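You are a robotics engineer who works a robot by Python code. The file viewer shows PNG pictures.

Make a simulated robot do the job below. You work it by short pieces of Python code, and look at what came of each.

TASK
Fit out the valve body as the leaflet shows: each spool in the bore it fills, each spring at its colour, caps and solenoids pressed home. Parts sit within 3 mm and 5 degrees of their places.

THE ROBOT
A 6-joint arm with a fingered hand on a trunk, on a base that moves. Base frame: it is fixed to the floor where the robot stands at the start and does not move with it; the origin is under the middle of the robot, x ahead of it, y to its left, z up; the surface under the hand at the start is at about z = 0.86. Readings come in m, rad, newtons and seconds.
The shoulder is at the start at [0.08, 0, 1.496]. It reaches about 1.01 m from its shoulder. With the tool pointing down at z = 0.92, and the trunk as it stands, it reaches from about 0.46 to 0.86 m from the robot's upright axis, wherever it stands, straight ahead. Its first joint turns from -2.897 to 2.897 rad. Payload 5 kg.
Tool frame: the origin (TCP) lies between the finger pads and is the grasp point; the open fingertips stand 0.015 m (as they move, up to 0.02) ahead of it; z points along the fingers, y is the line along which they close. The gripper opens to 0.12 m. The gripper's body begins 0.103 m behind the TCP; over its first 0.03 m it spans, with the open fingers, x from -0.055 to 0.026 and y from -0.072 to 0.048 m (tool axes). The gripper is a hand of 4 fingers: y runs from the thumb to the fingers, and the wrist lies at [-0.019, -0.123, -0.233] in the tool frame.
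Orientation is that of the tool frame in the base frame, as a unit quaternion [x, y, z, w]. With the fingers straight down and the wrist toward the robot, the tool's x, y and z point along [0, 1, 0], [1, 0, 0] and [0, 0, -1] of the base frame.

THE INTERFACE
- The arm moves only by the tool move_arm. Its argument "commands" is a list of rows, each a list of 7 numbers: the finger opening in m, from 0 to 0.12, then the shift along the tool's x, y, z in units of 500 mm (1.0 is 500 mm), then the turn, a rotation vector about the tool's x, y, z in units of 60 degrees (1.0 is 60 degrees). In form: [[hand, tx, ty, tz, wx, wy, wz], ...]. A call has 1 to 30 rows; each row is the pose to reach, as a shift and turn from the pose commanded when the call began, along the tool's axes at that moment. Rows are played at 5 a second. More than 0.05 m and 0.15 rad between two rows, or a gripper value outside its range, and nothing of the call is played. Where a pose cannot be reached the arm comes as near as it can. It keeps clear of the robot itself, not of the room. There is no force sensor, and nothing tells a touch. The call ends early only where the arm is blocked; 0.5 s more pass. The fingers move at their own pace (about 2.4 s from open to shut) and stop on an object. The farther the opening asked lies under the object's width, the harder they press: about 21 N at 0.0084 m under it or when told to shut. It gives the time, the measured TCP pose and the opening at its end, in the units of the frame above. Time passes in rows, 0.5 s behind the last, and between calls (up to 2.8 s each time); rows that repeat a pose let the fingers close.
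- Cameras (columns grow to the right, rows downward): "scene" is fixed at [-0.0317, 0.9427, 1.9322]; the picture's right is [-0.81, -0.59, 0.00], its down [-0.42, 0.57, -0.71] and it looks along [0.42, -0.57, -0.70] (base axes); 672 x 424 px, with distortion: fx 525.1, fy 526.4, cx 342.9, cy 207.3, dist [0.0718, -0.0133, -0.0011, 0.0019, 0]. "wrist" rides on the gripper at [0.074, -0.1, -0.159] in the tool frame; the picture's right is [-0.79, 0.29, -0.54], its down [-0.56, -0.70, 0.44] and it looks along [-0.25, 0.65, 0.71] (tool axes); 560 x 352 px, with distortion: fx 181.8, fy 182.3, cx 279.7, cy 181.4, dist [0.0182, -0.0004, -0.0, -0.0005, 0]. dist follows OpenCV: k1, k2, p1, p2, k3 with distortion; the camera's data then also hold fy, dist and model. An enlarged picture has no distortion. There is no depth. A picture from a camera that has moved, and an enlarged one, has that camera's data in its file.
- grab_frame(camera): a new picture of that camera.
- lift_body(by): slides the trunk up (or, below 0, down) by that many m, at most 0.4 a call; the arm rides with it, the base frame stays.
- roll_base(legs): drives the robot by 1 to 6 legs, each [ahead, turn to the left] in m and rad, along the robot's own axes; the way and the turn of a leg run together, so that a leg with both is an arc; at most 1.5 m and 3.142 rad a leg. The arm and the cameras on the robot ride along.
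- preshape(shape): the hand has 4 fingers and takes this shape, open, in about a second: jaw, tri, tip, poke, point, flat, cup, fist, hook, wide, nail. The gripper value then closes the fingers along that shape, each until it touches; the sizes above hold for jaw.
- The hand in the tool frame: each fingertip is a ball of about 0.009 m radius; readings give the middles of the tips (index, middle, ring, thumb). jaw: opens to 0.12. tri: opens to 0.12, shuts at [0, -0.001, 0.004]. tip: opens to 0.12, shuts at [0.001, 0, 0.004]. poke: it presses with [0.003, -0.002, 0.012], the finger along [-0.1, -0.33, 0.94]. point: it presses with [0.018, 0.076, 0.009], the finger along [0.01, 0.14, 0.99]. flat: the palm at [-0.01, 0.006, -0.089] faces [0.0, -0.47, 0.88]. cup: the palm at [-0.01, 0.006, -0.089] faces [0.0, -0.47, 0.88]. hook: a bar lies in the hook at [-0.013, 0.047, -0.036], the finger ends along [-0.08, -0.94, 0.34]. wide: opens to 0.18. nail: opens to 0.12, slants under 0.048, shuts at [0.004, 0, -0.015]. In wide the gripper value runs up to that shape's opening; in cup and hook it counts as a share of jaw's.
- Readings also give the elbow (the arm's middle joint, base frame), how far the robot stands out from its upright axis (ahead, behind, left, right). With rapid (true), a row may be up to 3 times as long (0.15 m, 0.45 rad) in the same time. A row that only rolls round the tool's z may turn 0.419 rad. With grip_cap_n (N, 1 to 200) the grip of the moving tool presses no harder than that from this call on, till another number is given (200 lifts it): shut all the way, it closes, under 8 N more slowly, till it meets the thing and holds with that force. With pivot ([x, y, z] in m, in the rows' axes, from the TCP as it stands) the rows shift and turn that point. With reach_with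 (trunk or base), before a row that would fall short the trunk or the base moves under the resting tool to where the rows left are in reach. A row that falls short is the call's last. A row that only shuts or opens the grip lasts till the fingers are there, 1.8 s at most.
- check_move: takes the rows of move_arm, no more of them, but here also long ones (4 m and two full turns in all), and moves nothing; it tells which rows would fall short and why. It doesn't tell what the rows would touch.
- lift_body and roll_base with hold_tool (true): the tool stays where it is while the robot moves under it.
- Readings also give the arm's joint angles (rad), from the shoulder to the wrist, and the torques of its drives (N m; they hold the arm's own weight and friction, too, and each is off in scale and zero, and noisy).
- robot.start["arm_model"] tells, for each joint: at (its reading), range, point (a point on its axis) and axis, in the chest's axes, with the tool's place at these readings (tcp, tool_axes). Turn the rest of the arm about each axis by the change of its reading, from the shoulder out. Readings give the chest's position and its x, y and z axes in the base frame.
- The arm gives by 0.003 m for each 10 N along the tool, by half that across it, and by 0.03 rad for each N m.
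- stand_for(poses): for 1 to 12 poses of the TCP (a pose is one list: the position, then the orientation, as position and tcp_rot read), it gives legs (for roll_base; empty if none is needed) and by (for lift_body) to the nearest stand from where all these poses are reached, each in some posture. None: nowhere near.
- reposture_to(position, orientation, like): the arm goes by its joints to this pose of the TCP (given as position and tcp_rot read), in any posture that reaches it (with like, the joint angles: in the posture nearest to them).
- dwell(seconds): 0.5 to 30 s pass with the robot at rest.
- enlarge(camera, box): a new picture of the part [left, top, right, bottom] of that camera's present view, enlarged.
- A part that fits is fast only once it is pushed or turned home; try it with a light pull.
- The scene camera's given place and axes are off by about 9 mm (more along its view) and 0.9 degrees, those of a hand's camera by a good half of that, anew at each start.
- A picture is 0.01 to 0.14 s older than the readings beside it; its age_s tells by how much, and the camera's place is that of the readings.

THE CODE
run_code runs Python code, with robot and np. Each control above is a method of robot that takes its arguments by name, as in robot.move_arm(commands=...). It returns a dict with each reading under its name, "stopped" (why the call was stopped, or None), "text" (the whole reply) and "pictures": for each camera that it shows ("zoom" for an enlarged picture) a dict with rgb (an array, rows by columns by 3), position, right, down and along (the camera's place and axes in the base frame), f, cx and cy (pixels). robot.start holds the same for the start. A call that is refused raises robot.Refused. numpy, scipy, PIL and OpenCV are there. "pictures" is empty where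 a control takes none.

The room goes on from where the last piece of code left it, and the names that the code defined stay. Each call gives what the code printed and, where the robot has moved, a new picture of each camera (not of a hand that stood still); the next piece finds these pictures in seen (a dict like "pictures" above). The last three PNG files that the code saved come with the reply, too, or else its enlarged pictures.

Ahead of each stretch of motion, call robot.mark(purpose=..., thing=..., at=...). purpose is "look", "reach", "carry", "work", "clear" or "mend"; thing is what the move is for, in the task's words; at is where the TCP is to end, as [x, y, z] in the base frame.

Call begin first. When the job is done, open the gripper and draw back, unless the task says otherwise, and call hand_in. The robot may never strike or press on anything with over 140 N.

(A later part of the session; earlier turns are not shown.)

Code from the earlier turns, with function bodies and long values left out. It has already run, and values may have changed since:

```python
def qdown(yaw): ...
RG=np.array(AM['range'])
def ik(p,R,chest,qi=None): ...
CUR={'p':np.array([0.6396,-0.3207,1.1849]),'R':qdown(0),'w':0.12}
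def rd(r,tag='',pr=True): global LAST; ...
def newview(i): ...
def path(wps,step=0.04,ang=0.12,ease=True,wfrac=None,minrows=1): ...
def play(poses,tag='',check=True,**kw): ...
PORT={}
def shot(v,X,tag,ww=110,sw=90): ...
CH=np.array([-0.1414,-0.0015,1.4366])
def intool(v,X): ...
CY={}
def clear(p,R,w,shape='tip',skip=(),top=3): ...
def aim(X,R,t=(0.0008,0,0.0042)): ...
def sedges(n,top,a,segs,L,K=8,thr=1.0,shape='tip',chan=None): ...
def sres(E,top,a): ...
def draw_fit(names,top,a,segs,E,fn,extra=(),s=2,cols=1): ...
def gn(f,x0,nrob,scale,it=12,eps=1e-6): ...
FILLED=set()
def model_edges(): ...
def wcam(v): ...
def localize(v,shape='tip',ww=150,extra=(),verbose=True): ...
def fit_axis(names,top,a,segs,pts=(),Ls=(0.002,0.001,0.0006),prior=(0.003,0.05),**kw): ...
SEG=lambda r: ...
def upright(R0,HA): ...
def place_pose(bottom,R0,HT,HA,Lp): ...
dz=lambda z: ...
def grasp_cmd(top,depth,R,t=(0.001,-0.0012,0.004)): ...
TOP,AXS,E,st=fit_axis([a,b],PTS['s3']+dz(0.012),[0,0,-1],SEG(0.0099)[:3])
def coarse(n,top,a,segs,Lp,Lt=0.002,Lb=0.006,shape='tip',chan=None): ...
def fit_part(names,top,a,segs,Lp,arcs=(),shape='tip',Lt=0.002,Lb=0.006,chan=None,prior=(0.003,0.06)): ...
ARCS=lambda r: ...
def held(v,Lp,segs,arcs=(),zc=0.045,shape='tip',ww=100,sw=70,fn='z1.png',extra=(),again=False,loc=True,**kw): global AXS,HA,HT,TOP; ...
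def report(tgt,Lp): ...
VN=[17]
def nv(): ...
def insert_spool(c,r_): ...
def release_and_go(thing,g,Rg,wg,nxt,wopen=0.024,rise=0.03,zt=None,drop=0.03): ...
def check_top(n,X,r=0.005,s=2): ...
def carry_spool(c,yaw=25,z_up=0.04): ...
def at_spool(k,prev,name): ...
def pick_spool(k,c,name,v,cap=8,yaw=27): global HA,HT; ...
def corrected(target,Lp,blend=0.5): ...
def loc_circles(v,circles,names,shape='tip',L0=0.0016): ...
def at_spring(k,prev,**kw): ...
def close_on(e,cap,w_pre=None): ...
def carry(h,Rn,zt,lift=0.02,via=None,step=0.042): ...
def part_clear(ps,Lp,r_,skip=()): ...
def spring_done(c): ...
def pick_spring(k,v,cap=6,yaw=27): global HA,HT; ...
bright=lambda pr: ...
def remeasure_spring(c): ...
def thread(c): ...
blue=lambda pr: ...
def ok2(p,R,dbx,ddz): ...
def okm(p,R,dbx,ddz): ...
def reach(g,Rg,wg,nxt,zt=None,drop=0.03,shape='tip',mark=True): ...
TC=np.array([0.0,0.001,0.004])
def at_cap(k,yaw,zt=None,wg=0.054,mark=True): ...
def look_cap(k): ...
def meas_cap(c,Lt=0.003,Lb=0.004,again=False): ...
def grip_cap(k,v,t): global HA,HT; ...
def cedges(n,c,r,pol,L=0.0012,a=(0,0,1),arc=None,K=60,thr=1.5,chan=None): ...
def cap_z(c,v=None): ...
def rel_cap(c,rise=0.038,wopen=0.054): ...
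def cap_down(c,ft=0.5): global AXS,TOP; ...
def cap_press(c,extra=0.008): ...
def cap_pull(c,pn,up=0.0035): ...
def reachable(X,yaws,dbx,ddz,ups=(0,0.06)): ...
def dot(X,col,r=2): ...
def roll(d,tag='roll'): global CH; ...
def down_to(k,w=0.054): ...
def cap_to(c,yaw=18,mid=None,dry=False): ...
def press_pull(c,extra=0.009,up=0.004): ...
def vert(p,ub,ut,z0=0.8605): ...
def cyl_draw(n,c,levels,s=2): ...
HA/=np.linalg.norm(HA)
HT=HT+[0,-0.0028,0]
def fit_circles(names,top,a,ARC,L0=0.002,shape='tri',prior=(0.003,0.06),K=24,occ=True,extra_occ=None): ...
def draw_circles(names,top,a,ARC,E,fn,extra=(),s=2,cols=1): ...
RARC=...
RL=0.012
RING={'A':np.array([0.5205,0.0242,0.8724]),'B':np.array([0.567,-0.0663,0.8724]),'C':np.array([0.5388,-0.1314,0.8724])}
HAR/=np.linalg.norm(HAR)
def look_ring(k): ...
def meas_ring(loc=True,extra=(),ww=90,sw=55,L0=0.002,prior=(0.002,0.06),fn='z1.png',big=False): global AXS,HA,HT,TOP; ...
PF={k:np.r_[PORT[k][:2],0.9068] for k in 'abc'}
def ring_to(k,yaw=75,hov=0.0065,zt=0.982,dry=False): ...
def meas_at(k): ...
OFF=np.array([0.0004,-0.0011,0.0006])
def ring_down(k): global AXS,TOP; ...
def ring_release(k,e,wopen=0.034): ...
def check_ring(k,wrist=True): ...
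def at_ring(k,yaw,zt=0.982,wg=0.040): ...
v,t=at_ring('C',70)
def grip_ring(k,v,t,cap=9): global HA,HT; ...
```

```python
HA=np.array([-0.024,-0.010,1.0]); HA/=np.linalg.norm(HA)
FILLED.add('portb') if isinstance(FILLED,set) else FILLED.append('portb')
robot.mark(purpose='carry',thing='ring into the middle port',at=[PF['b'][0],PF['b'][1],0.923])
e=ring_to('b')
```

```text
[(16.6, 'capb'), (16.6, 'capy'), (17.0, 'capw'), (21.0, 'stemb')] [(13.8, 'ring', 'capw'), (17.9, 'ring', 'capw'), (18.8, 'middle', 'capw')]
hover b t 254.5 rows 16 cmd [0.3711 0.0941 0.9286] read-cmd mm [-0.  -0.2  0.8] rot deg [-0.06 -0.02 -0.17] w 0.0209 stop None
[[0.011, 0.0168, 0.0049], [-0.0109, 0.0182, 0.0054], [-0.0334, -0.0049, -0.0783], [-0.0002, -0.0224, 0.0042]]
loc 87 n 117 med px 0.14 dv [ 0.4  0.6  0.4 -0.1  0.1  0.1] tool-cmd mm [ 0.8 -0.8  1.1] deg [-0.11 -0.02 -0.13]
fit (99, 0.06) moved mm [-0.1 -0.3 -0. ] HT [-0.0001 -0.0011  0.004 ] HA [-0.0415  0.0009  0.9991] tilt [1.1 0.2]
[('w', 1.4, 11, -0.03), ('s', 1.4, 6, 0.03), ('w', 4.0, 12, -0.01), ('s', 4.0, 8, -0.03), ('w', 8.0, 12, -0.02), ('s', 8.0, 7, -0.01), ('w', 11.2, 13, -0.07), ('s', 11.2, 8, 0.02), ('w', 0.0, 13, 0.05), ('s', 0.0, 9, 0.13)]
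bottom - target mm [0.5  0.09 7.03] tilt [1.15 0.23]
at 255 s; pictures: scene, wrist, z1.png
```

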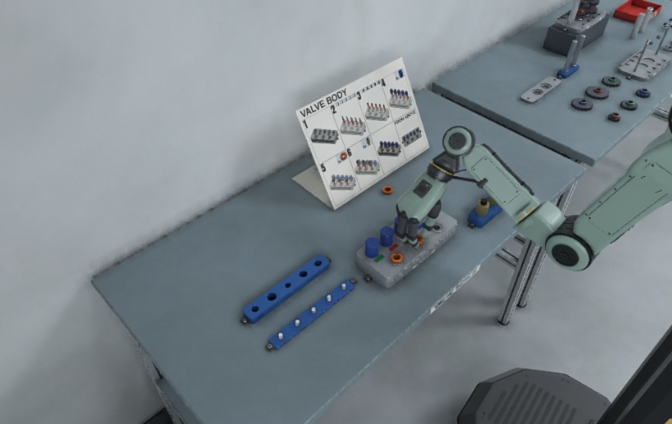

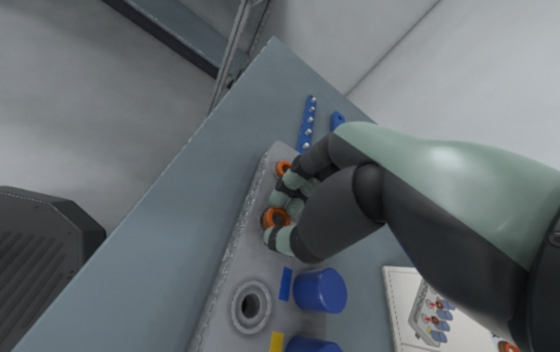

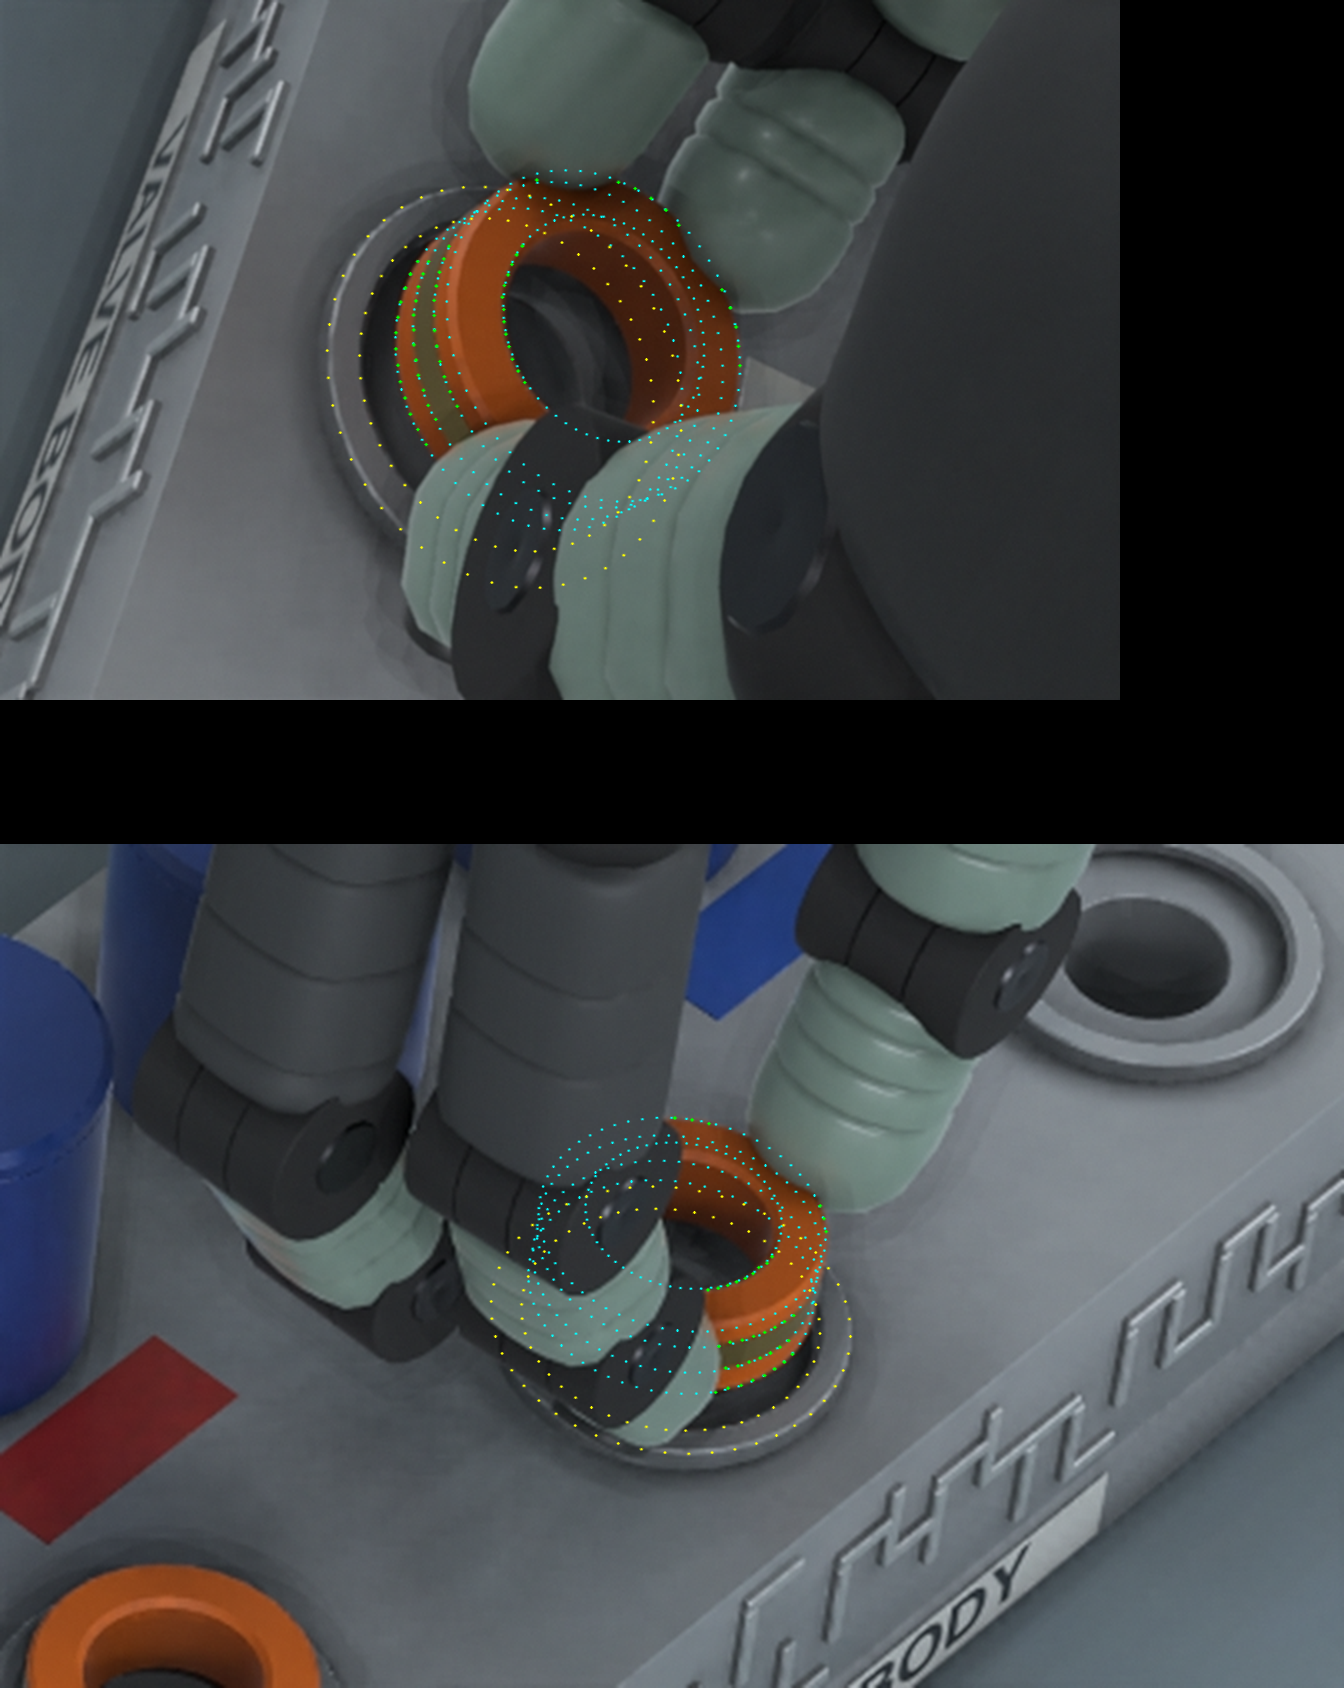

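```python
OFF=np.array([0.0007,-0.0010,0.0009])
def ring_down(k):
    global AXS,TOP
    bot=TOP+AXS*RL
    if np.degrees(np.linalg.norm(AXS[:2]))<1.6: AXS=np.array([0,0,-1.]); TOP=bot-AXS*RL
    p1,Rn=corrected(PF[k]-dz(0.0003),RL)
    r=play([(p1+dz(0.0045),Rn,0),(p1+dz(0.002),Rn,0),(p1,Rn,0)],'lower '+k); print(r['fingertips'],r['joint torques'])
    return meas_at(k)
e=ring_down('b')
if e[2]<0.0016 and np.linalg.norm(e[:2])<0.001: ring_release('b',e)
```

```text
lower b t 255.3 rows 3 cmd [0.3707 0.0941 0.9214] read-cmd mm [0.4 0.2 2.2] rot deg [-0.06 -0.02 -0.17] w 0.021 stop None
[[0.011, 0.0168, 0.0049], [-0.0108, 0.018, 0.0042], [-0.0334, -0.0049, -0.0783], [-0.0002, -0.0224, 0.0042]] [-2.05, 14.71, 0.05, 7.73, 1.25, 0.23, 0.04]
loc 88 n 115 med px 0.16 dv [ 1.1  0.4  0.7 -0.2 -0.   0.4] tool-cmd mm [ 1.1 -0.2  2.5] deg [-0.1   0.02 -0.13]
fit (97, 0.09) moved mm [ 0.2 -0.  -0.1] HT [-0.0003 -0.0011  0.004 ] HA [-0.0353  0.0146  0.9993] tilt [1.  1.1]
[('w', 1.4, 11, -0.03), ('s', 1.4, 6, 0.15), ('w', 4.0, 12, -0.04), ('s', 4.0, 8, -0.04), ('w', 8.0, 12, -0.0), ('s', 8.0, 7, -0.01), ('w', 11.2, 13, -0.16), ('s', 11.2, 7, 0.07), ('w', 0.0, 12, 0.03), ('s', 0.0, 9, 0.16)]
bottom - target mm [0.47 0.84 1.09] tilt [0.97 1.09]
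[(6.6, 'ring', 'capw'), (11.3, 'ring', 'capr')]
open b t 256.8 rows 2 cmd [0.3702 0.0933 0.9206] read-cmd mm [ 0.5 -0.5  1.4] rot deg [-0.06 -0.02 -0.17] w 0.0357 stop None
[[0.0111, 0.0259, 0.0051], [-0.0105, 0.0268, 0.0044], [-0.0336, -0.0086, -0.0662], [-0.0001, -0.0272, 0.0028]] [-1.99, 15.64, -0.14, 7.3, 1.34, 0.33, -0.05]
loc 89 n 107 med px 0.16 dv [-0.2  0.4  0.1 -0.1  0.1  0.1] tool-cmd mm [ 0.6 -0.2  1.5] deg [-0.06 -0.01 -0.13]
ring b bottom-floor mm [-0.15  0.01 -0.11] tilt [ 0.  -0.4] (131, 0.08)
at 257 s; pictures: scene, wrist, z1.png
```

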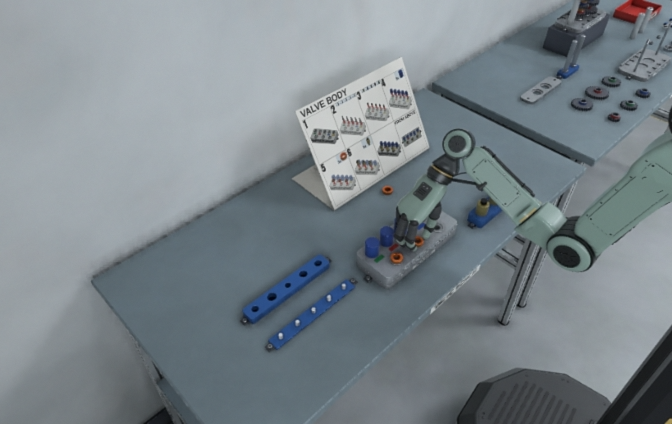

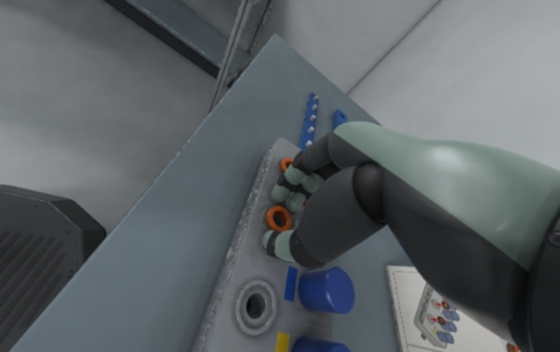

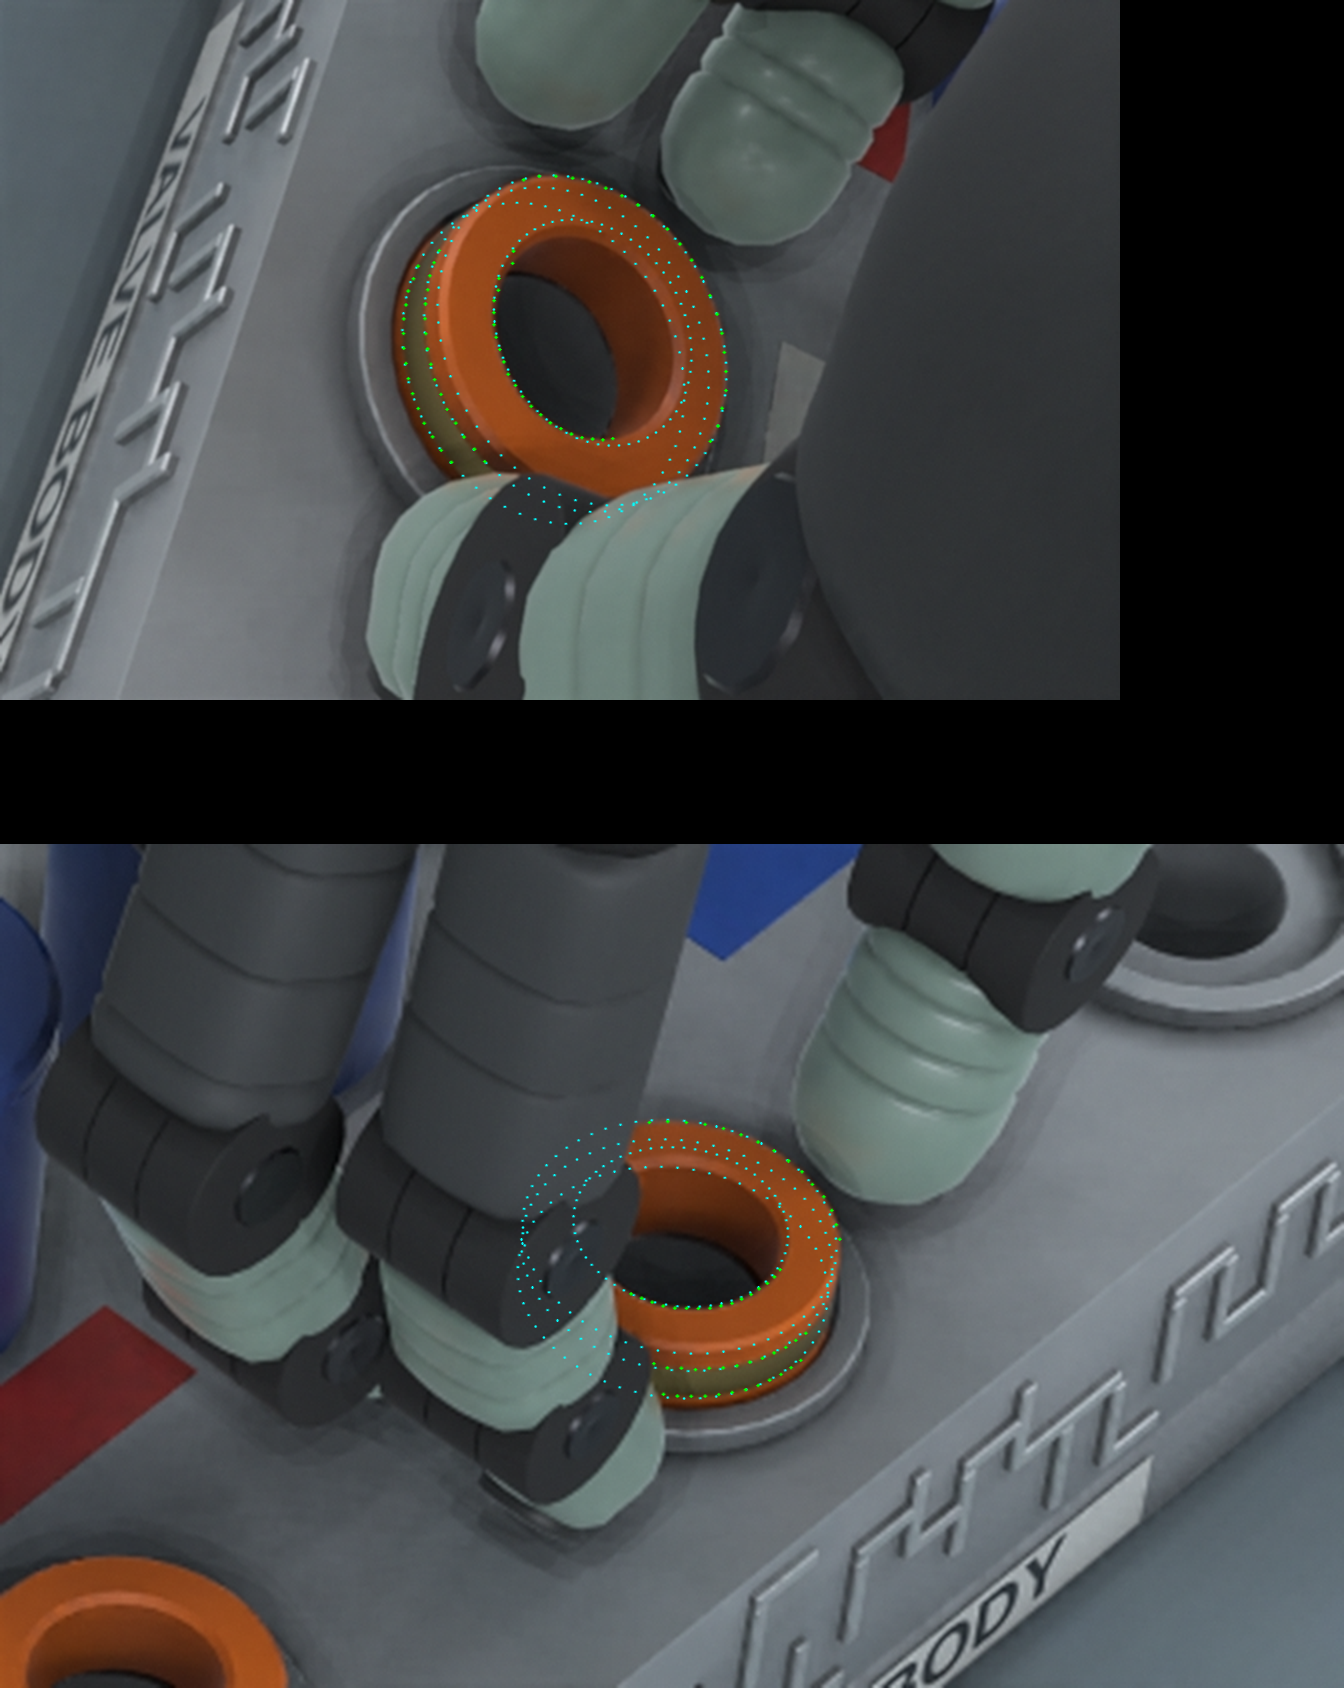

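```python
CY['ringb']=(PF['b'],0.015,0.9188)
v,t=at_ring('B',75)
```

```text
[(6.0, 'thumb', 'ringB'), (7.0, 'thumb', 'ringB'), (13.2, 'thumb', 'ringB'), (17.7, 'middle', 'capw'), (17.9, 'thumb', 'ringb')]
at ring B t 259.8 rows 13 cmd [ 0.5661 -0.0664  0.8766] read-cmd mm [ 0.5 -0.5  1.8] rot deg [-0.02 -0.02  0.17] w 0.0395 stop None
[[0.0106, 0.0286, 0.0055], [-0.0106, 0.0286, 0.005], [-0.033, -0.0082, -0.0646], [-0.0002, -0.0302, 0.0032]] ring top in tool by readings [-0.001   0.0005  0.0059] by picture [-0.0008  0.0004  0.0063] (106, 0.04, [('w90_g', 1.4, 24, -0.0), ('w90_g', 4.0, 24, 0.0), ('w90_g', 8.0, 18, 0.04), ('w90_g', 11.2, 17, -0.04), ('w90_g', 0.0, 23, -0.11)])
at 260 s; pictures: scene, wrist, z1.png
```

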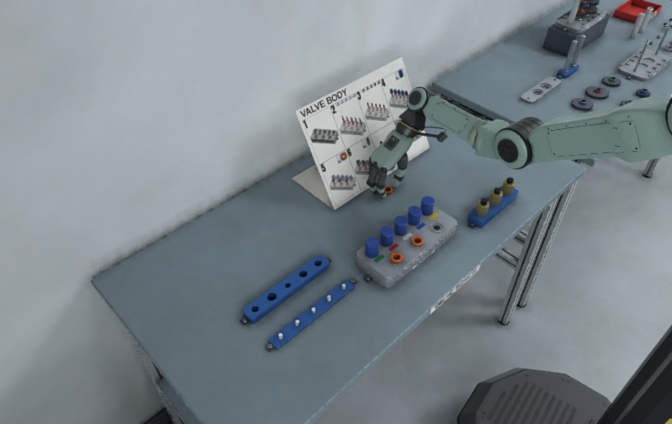

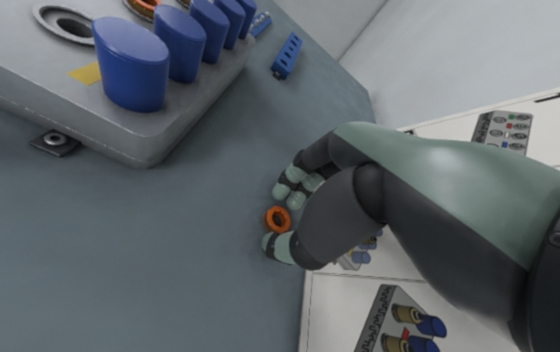

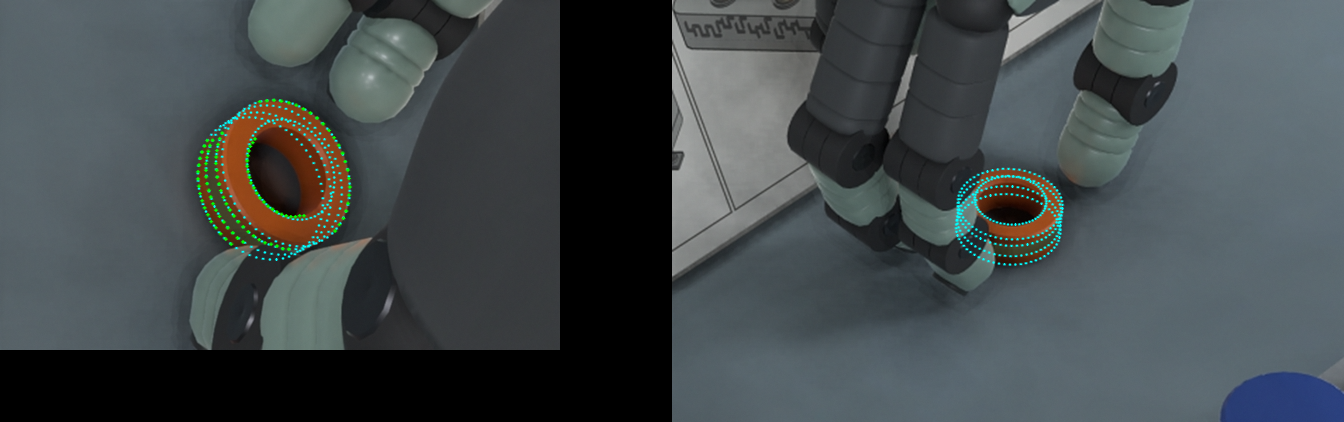

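```python
grip_ring('B',v,t)
assert HT[2]<0.0047 and abs(HT[0])<0.001
HA=np.array([-0.028,-0.006,1.0]); HA/=np.linalg.norm(HA)
robot.mark(purpose='carry',thing='ring into the right port',at=[PF['c'][0],PF['c'][1],0.923])
FILLED.add('portc') if isinstance(FILLED,set) else FILLED.append('portc')
# with all ports covered, the rims' outer edges remain as landmarks
_me=model_edges
def model_edges():
    X,N,Tn,POL=_me(); M=[]
    for k in 'abc':
        if 'port'+k in FILLED:
            t_=np.linspace(0,2*np.pi,48,endpoint=False); c=PORT[k][:3]+[0,0,0.0029]; o=wcam(VN[0])['position']; u=(o-c)[:2]; u/=np.linalg.norm(u)
            for dd in np.c_[np.cos(t_),np.sin(t_),0*t_]:
                if dd[:2]@u>-0.1: M.append((c+0.0189*dd,dd,np.cross([0,0,1],dd),-1))
    A=[np.array([m[i] for m in M]) for i in range(4)]
    return [np.concatenate([a,b]) for a,b in zip((X,N,Tn,POL),A)]
e=ring_to('c')
```

```text
close t 261.4 rows 2 cmd [ 0.567  -0.0661  0.8733] read-cmd mm [-0.3 -0.5  2.3] rot deg [-0.15 -0.12  0.17] w 0.0196 stop None
[[0.0104, 0.0191, 0.0043], [-0.0105, 0.0188, 0.0047], [-0.0331, -0.0079, -0.0712], [0.0004, -0.023, 0.004]]
[-2.37, 26.49, -0.29, 6.82, 1.37, -0.47, 0.04]
ring moved mm [-0.  -0.  -0.9] tilt [ 0.5 -0.6] in tool [0.0001 0.0007 0.0046] (113, 0.11)
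[(14.4, 'capy'), (16.6, 'capb'), (20.3, 'stemy'), (22.0, 'springy')] [(11.5, 'ring', 'capb'), (13.1, 'middle', 'capb'), (14.4, 'middle', 'capb')]
CHECK would fall short: row 9, 10, 11 (row 9: joint 5 at its end (1 is at the shoulder); short by 0.019 m and 0.0 rad; another posture of the arm reaches the last pose; with reach_with the robot looks for a place from which the rows are in reach)
fingertips at the last pose, as now bent (base frame): [[0.353, 0.034, 0.926], [0.374, 0.029, 0.925], [0.391, -0.004, 1.0], [0.353, -0.008, 0.926]]
Traceback (most recent call last):
  File "code141", line 17, in <module>
    e=ring_to('c')
  File "code132", line 12, in ring_to
    r=play(ps,'hover '+k); print(r['fingertips'])
  File "code15", line 25, in play
    print('CHECK',c['text']); raise RuntimeError('not in reach')
                              ^^^^^^^^^^^^^^^^^^^^^^^^^^^^^^^^^^
RuntimeError: not in reach
at 261 s; pictures: scene, wrist, z1.png
```

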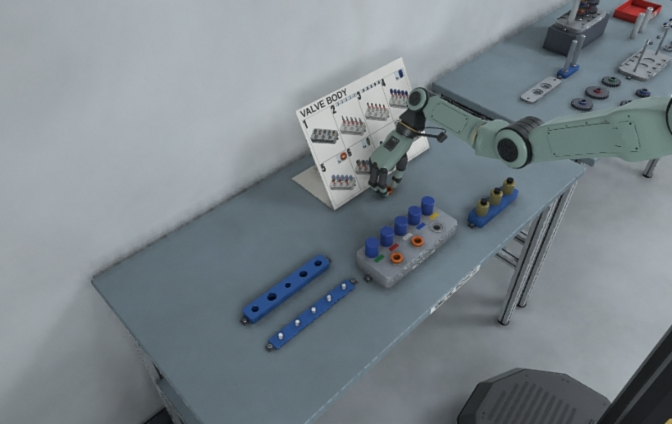

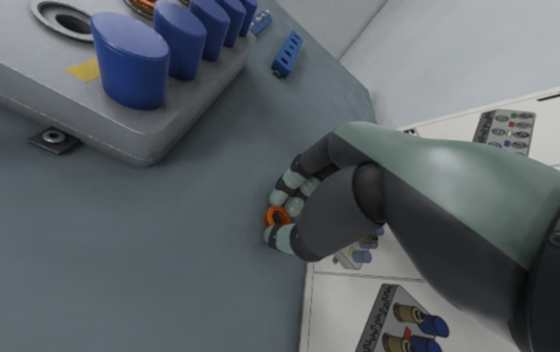

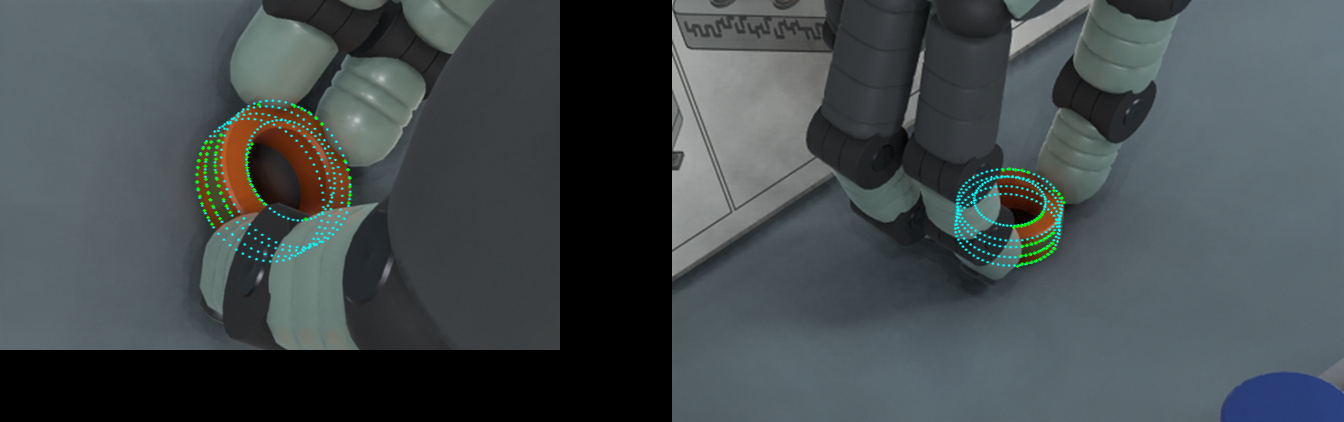

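```python
print(LAST['joint angles'],RG)
for y in (50,55,60,63,66,70,75):
    h,Rn=place_pose(PF['c'],qdown(y),HT,HA,RL); h=h-OFF; s=f'yaw {y}: '
    for u in (0,0.007,0.02,0.04,0.06):
        q,e_=ik(h+dz(u),Rn,CH,LAST['joint angles']); s+=f"[{u} q5 {q[5]:.2f} q4 {q[4]:.2f} e {e_*1000:.1f} cl {clear(h+OFF+dz(u),Rn,0.022 if u else 0.034,'tri',skip=('body',),top=1)[0]}] "
    print(s)
```

```text
[0.307, 0.785, 0.0, 0.689, 0.667, -1.538, -1.656] [[-2.8623  2.8623]
 [-1.1519  2.1642]
 [ 0.      0.    ]
 [ 0.0349  2.5656]
 [-2.8623  2.8623]
 [-2.0071  2.0071]
 [-3.002   3.002 ]]
yaw 50: [0 q5 -1.73 q4 0.60 e 0.0 cl (-2.5, 'middle', 'capb')] [0.007 q5 -1.75 q4 0.61 e 0.0 cl (2.3, 'middle', 'capb')] [0.02 q5 -1.78 q4 0.61 e 0.0 cl (5.8, 'middle', 'capb')] [0.04 q5 -1.83 q4 0.62 e 0.0 cl (16.0, 'middle', 'capb')] [0.06 q5 -1.88 q4 0.63 e 0.0 cl (29.1, 'middle', 'capb')] 
yaw 55: [0 q5 -1.77 q4 0.63 e 0.0 cl (-0.1, 'middle', 'capb')] [0.007 q5 -1.79 q4 0.64 e 0.0 cl (3.7, 'middle', 'capb')] [0.02 q5 -1.82 q4 0.64 e 0.0 cl (7.0, 'middle', 'capb')] [0.04 q5 -1.87 q4 0.65 e 0.0 cl (16.5, 'middle', 'capb')] [0.06 q5 -1.92 q4 0.66 e 0.0 cl (29.3, 'middle', 'capb')] 
yaw 60: [0 q5 -1.82 q4 0.66 e 0.0 cl (2.7, 'middle', 'capb')] [0.007 q5 -1.83 q4 0.66 e 0.0 cl (5.6, 'middle', 'capb')] [0.02 q5 -1.86 q4 0.67 e 0.0 cl (8.4, 'middle', 'capb')] [0.04 q5 -1.91 q4 0.68 e 0.0 cl (17.2, 'middle', 'capb')] [0.06 q5 -1.95 q4 0.69 e 0.0 cl (29.7, 'middle', 'capb')] 
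yaw 63: [0 q5 -1.84 q4 0.67 e 0.0 cl (4.5, 'middle', 'capb')] [0.007 q5 -1.86 q4 0.68 e 0.0 cl (6.9, 'middle', 'capb')] [0.02 q5 -1.89 q4 0.68 e 0.0 cl (9.5, 'middle', 'capb')] [0.04 q5 -1.93 q4 0.70 e 0.0 cl (17.7, 'middle', 'capb')] [0.06 q5 -1.98 q4 0.71 e 0.0 cl (30.0, 'middle', 'capb')] 
yaw 66: [0 q5 -1.87 q4 0.68 e 0.0 cl (5.0, 'ring', 'capb')] [0.007 q5 -1.88 q4 0.69 e 0.0 cl (8.3, 'middle', 'capb')] [0.02 q5 -1.91 q4 0.70 e 0.0 cl (10.6, 'middle', 'capb')] [0.04 q5 -1.96 q4 0.71 e 0.0 cl (18.3, 'middle', 'capb')] [0.06 q5 -2.00 q4 0.73 e 0.0 cl (30.3, 'middle', 'capb')] 
yaw 70: [0 q5 -1.90 q4 0.70 e 0.0 cl (5.0, 'ring', 'capb')] [0.007 q5 -1.92 q4 0.70 e 0.0 cl (10.2, 'middle', 'capb')] [0.02 q5 -1.95 q4 0.71 e 0.0 cl (12.2, 'middle', 'capb')] [0.04 q5 -1.99 q4 0.73 e 0.0 cl (19.1, 'middle', 'capb')] [0.06 q5 -2.01 q4 0.74 e 6.8 cl (30.9, 'middle', 'capb')] 
yaw 75: [0 q5 -1.95 q4 0.71 e 0.0 cl (5.0, 'ring', 'capb')] [0.007 q5 -1.96 q4 0.72 e 0.0 cl (12.0, 'ring', 'capb')] [0.02 q5 -1.99 q4 0.73 e 0.0 cl (14.5, 'middle', 'capb')] [0.04 q5 -2.01 q4 0.74 e 6.3 cl (20.3, 'middle', 'capb')] [0.06 q5 -2.01 q4 0.75 e 17.6 cl (31.7, 'middle', 'capb')]
at 261 s; pictures: none, as the robot has not moved
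```

```python
robot.mark(purpose='carry',thing='ring into the right port',at=[PF['c'][0],PF['c'][1],0.923])
e=ring_to('c',yaw=63)
```

```text
[(14.4, 'capy'), (16.6, 'capb'), (20.3, 'stemy'), (22.0, 'springy')] [(6.7, 'middle', 'capb'), (7.5, 'middle', 'capb'), (9.5, 'middle', 'capb')]
hover c t 264.7 rows 14 cmd [0.3587 0.0135 0.9289] read-cmd mm [ 0.1 -1.5  1.8] rot deg [0.12 0.1  0.29] w 0.0193 stop None
[[0.0104, 0.0191, 0.0043], [-0.0105, 0.0188, 0.0047], [-0.0324, -0.0047, -0.0779], [0.0004, -0.023, 0.004]]
loc 92 n 111 med px 0.29 dv [ 0.4  0.9  0.1 -0.3  0.2  0.4] tool-cmd mm [ 0.5 -0.9  2. ] deg [0.05 0.08 0.28]
fit (120, 0.09) moved mm [-0.1 -0.1  0. ] HT [0.0001 0.0006 0.0045] HA [-0.0379 -0.0245  0.999 ] tilt [-0.  -1.2]
[('w', 1.4, 11, -0.04), ('s', 1.4, 11, -0.01), ('w', 4.0, 13, -0.05), ('s', 4.0, 10, -0.03), ('w', 8.0, 13, -0.05), ('s', 8.0, 10, 0.01), ('w', 11.2, 13, -0.08), ('s', 11.2, 11, 0.11), ('w', 0.0, 15, 0.07), ('s', 0.0, 13, 0.19)]
bottom - target mm [-0.25 -0.23  7.66] tilt [-0.05 -1.15]
at 265 s; pictures: scene, wrist, z1.png
```

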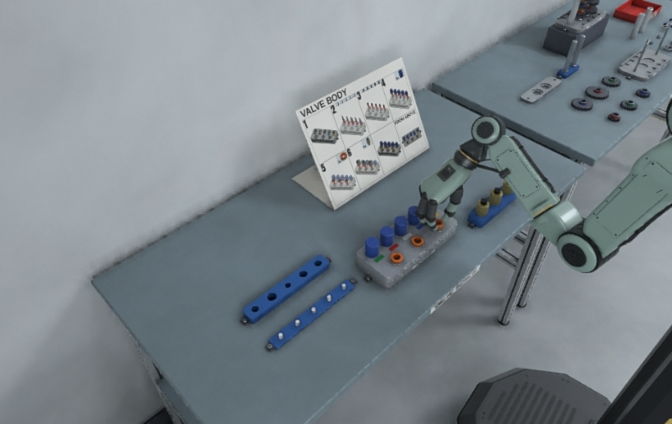

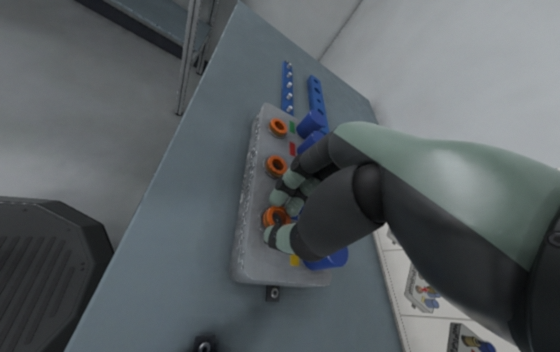

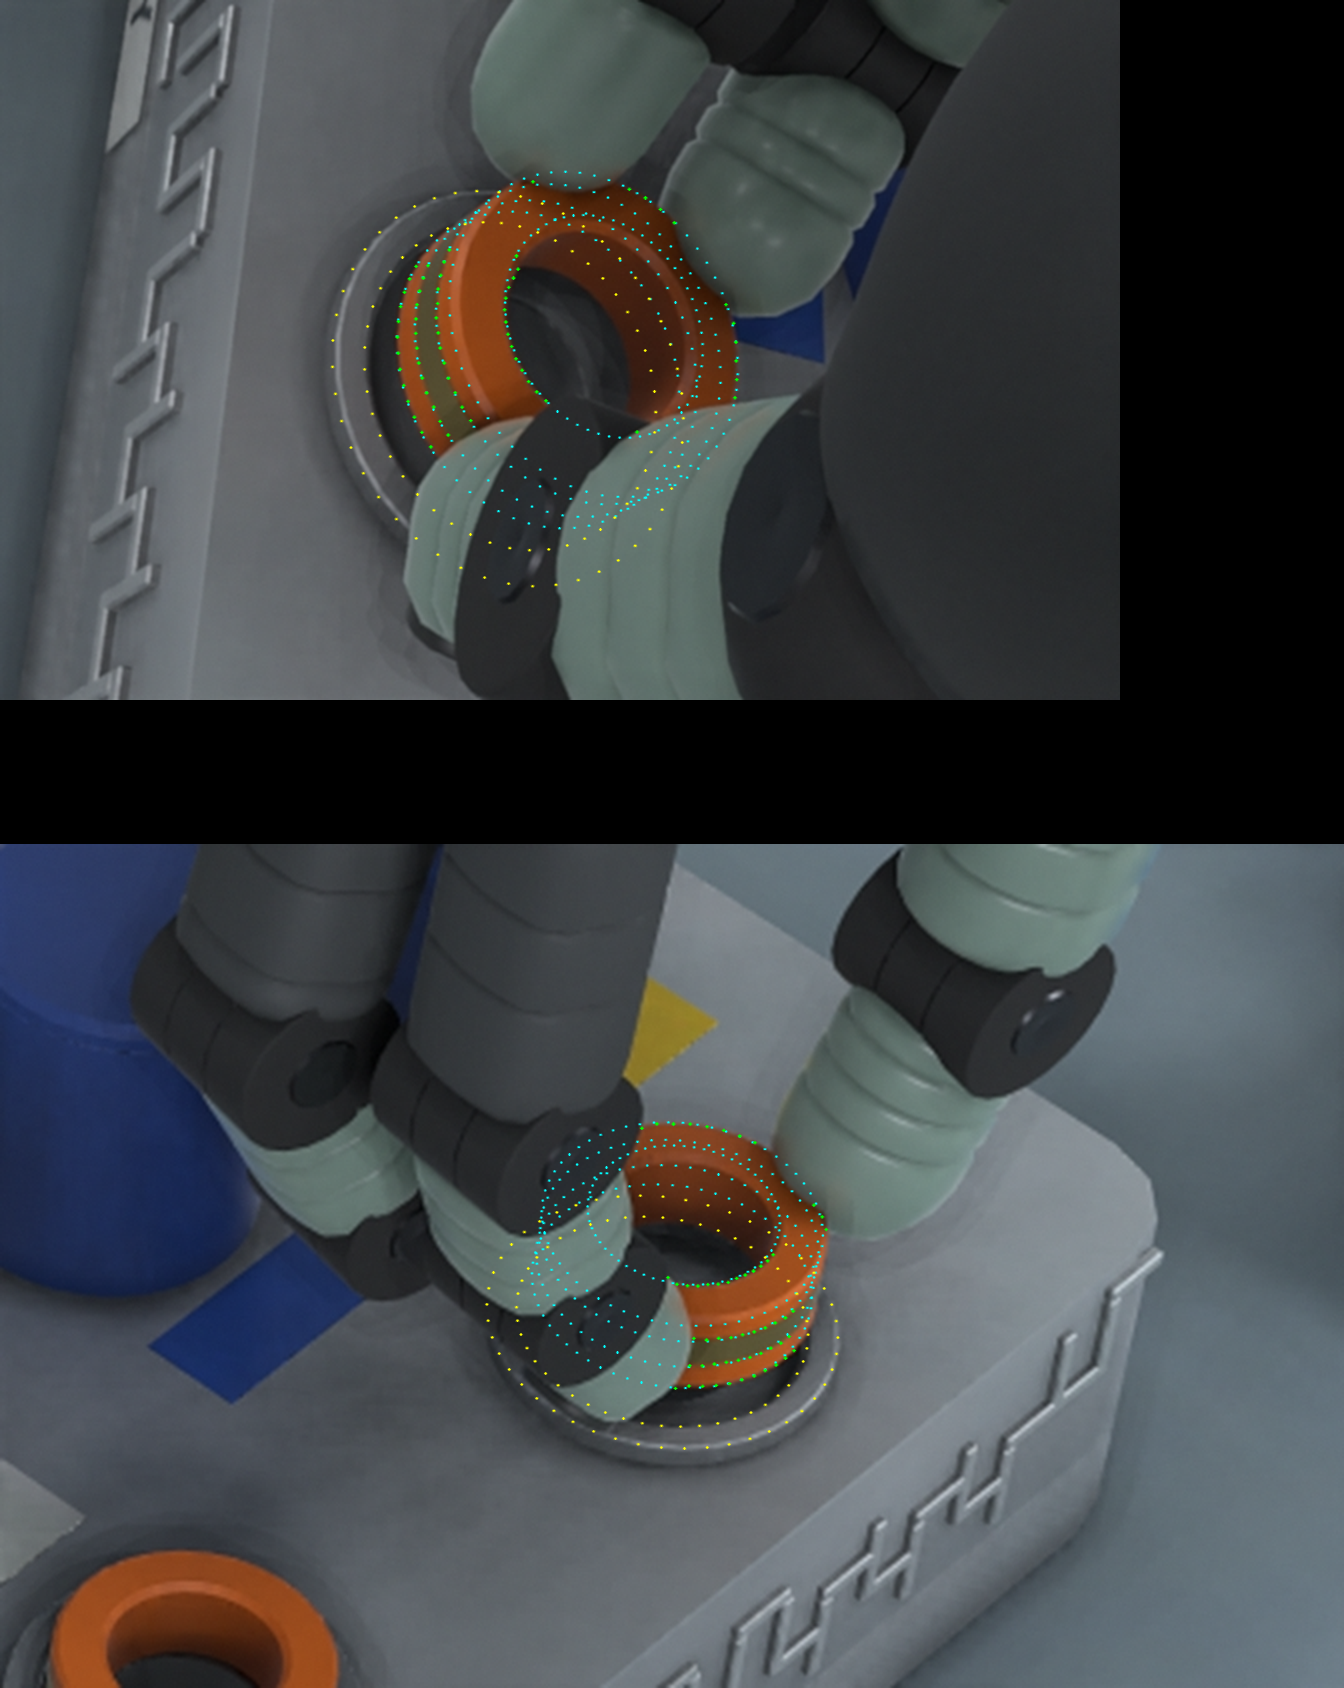

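```python
OFF=np.array([0.0006,-0.0008,0.0014])
e=ring_down('c')
if e[2]<0.0016 and np.linalg.norm(e[:2])<0.001: ring_release('c',e,wopen=0.033)
```

```text
lower c t 265.5 rows 3 cmd [0.3589 0.0136 0.9213] read-cmd mm [ 0.6 -0.8  3.5] rot deg [0.12 0.1  0.29] w 0.0197 stop None
[[0.0104, 0.0191, 0.0043], [-0.011, 0.0191, 0.0034], [-0.0324, -0.0047, -0.0779], [0.0004, -0.023, 0.004]] [-2.43, 13.56, -0.05, 6.84, 0.83, 0.16, -0.09]
loc 93 n 111 med px 0.26 dv [ 0.3  0.7 -0.1 -0.4  0.3  0.1] tool-cmd mm [ 0.6 -1.   2.8] deg [0.06 0.06 0.32]
fit (118, 0.09) moved mm [ 0.2 -0.1  0.2] HT [-0.0001  0.0006  0.0043] HA [-0.0124 -0.0207  0.9997] tilt [-1.2 -0.3]
[('w', 1.4, 10, -0.04), ('s', 1.4, 9, 0.03), ('w', 4.0, 13, -0.04), ('s', 4.0, 10, 0.05), ('w', 8.0, 13, -0.04), ('s', 8.0, 10, 0.04), ('w', 11.2, 14, -0.12), ('s', 11.2, 11, -0.08), ('w', 0.0, 15, 0.03), ('s', 0.0, 13, 0.31)]
bottom - target mm [-0.05 -0.    0.96] tilt [-1.24 -0.3 ]
[(4.4, 'ring', 'capb'), (4.6, 'middle', 'capb')]
open c t 266.9 rows 1 cmd [0.3589 0.0136 0.9213] read-cmd mm [ 0.2 -0.4  2. ] rot deg [0.12 0.1  0.29] w 0.0317 stop None
[[0.0119, 0.0263, 0.0046], [-0.0106, 0.0257, 0.0054], [-0.0333, -0.0082, -0.0672], [0.0, -0.027, 0.0038]] [-2.38, 15.08, -0.32, 8.18, 1.33, 0.41, 0.09]
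loc 94 n 108 med px 0.29 dv [ 0.5 -0.  -0.8 -0.7  0.3 -0. ] tool-cmd mm [ 0.6 -1.1  1. ] deg [0.05 0.11 0.3 ]
ring c bottom-floor mm [ 0.67 -0.09 -0.33] tilt [-0.  -0.3] (148, 0.11)
at 267 s; pictures: scene, wrist, z1.png
```

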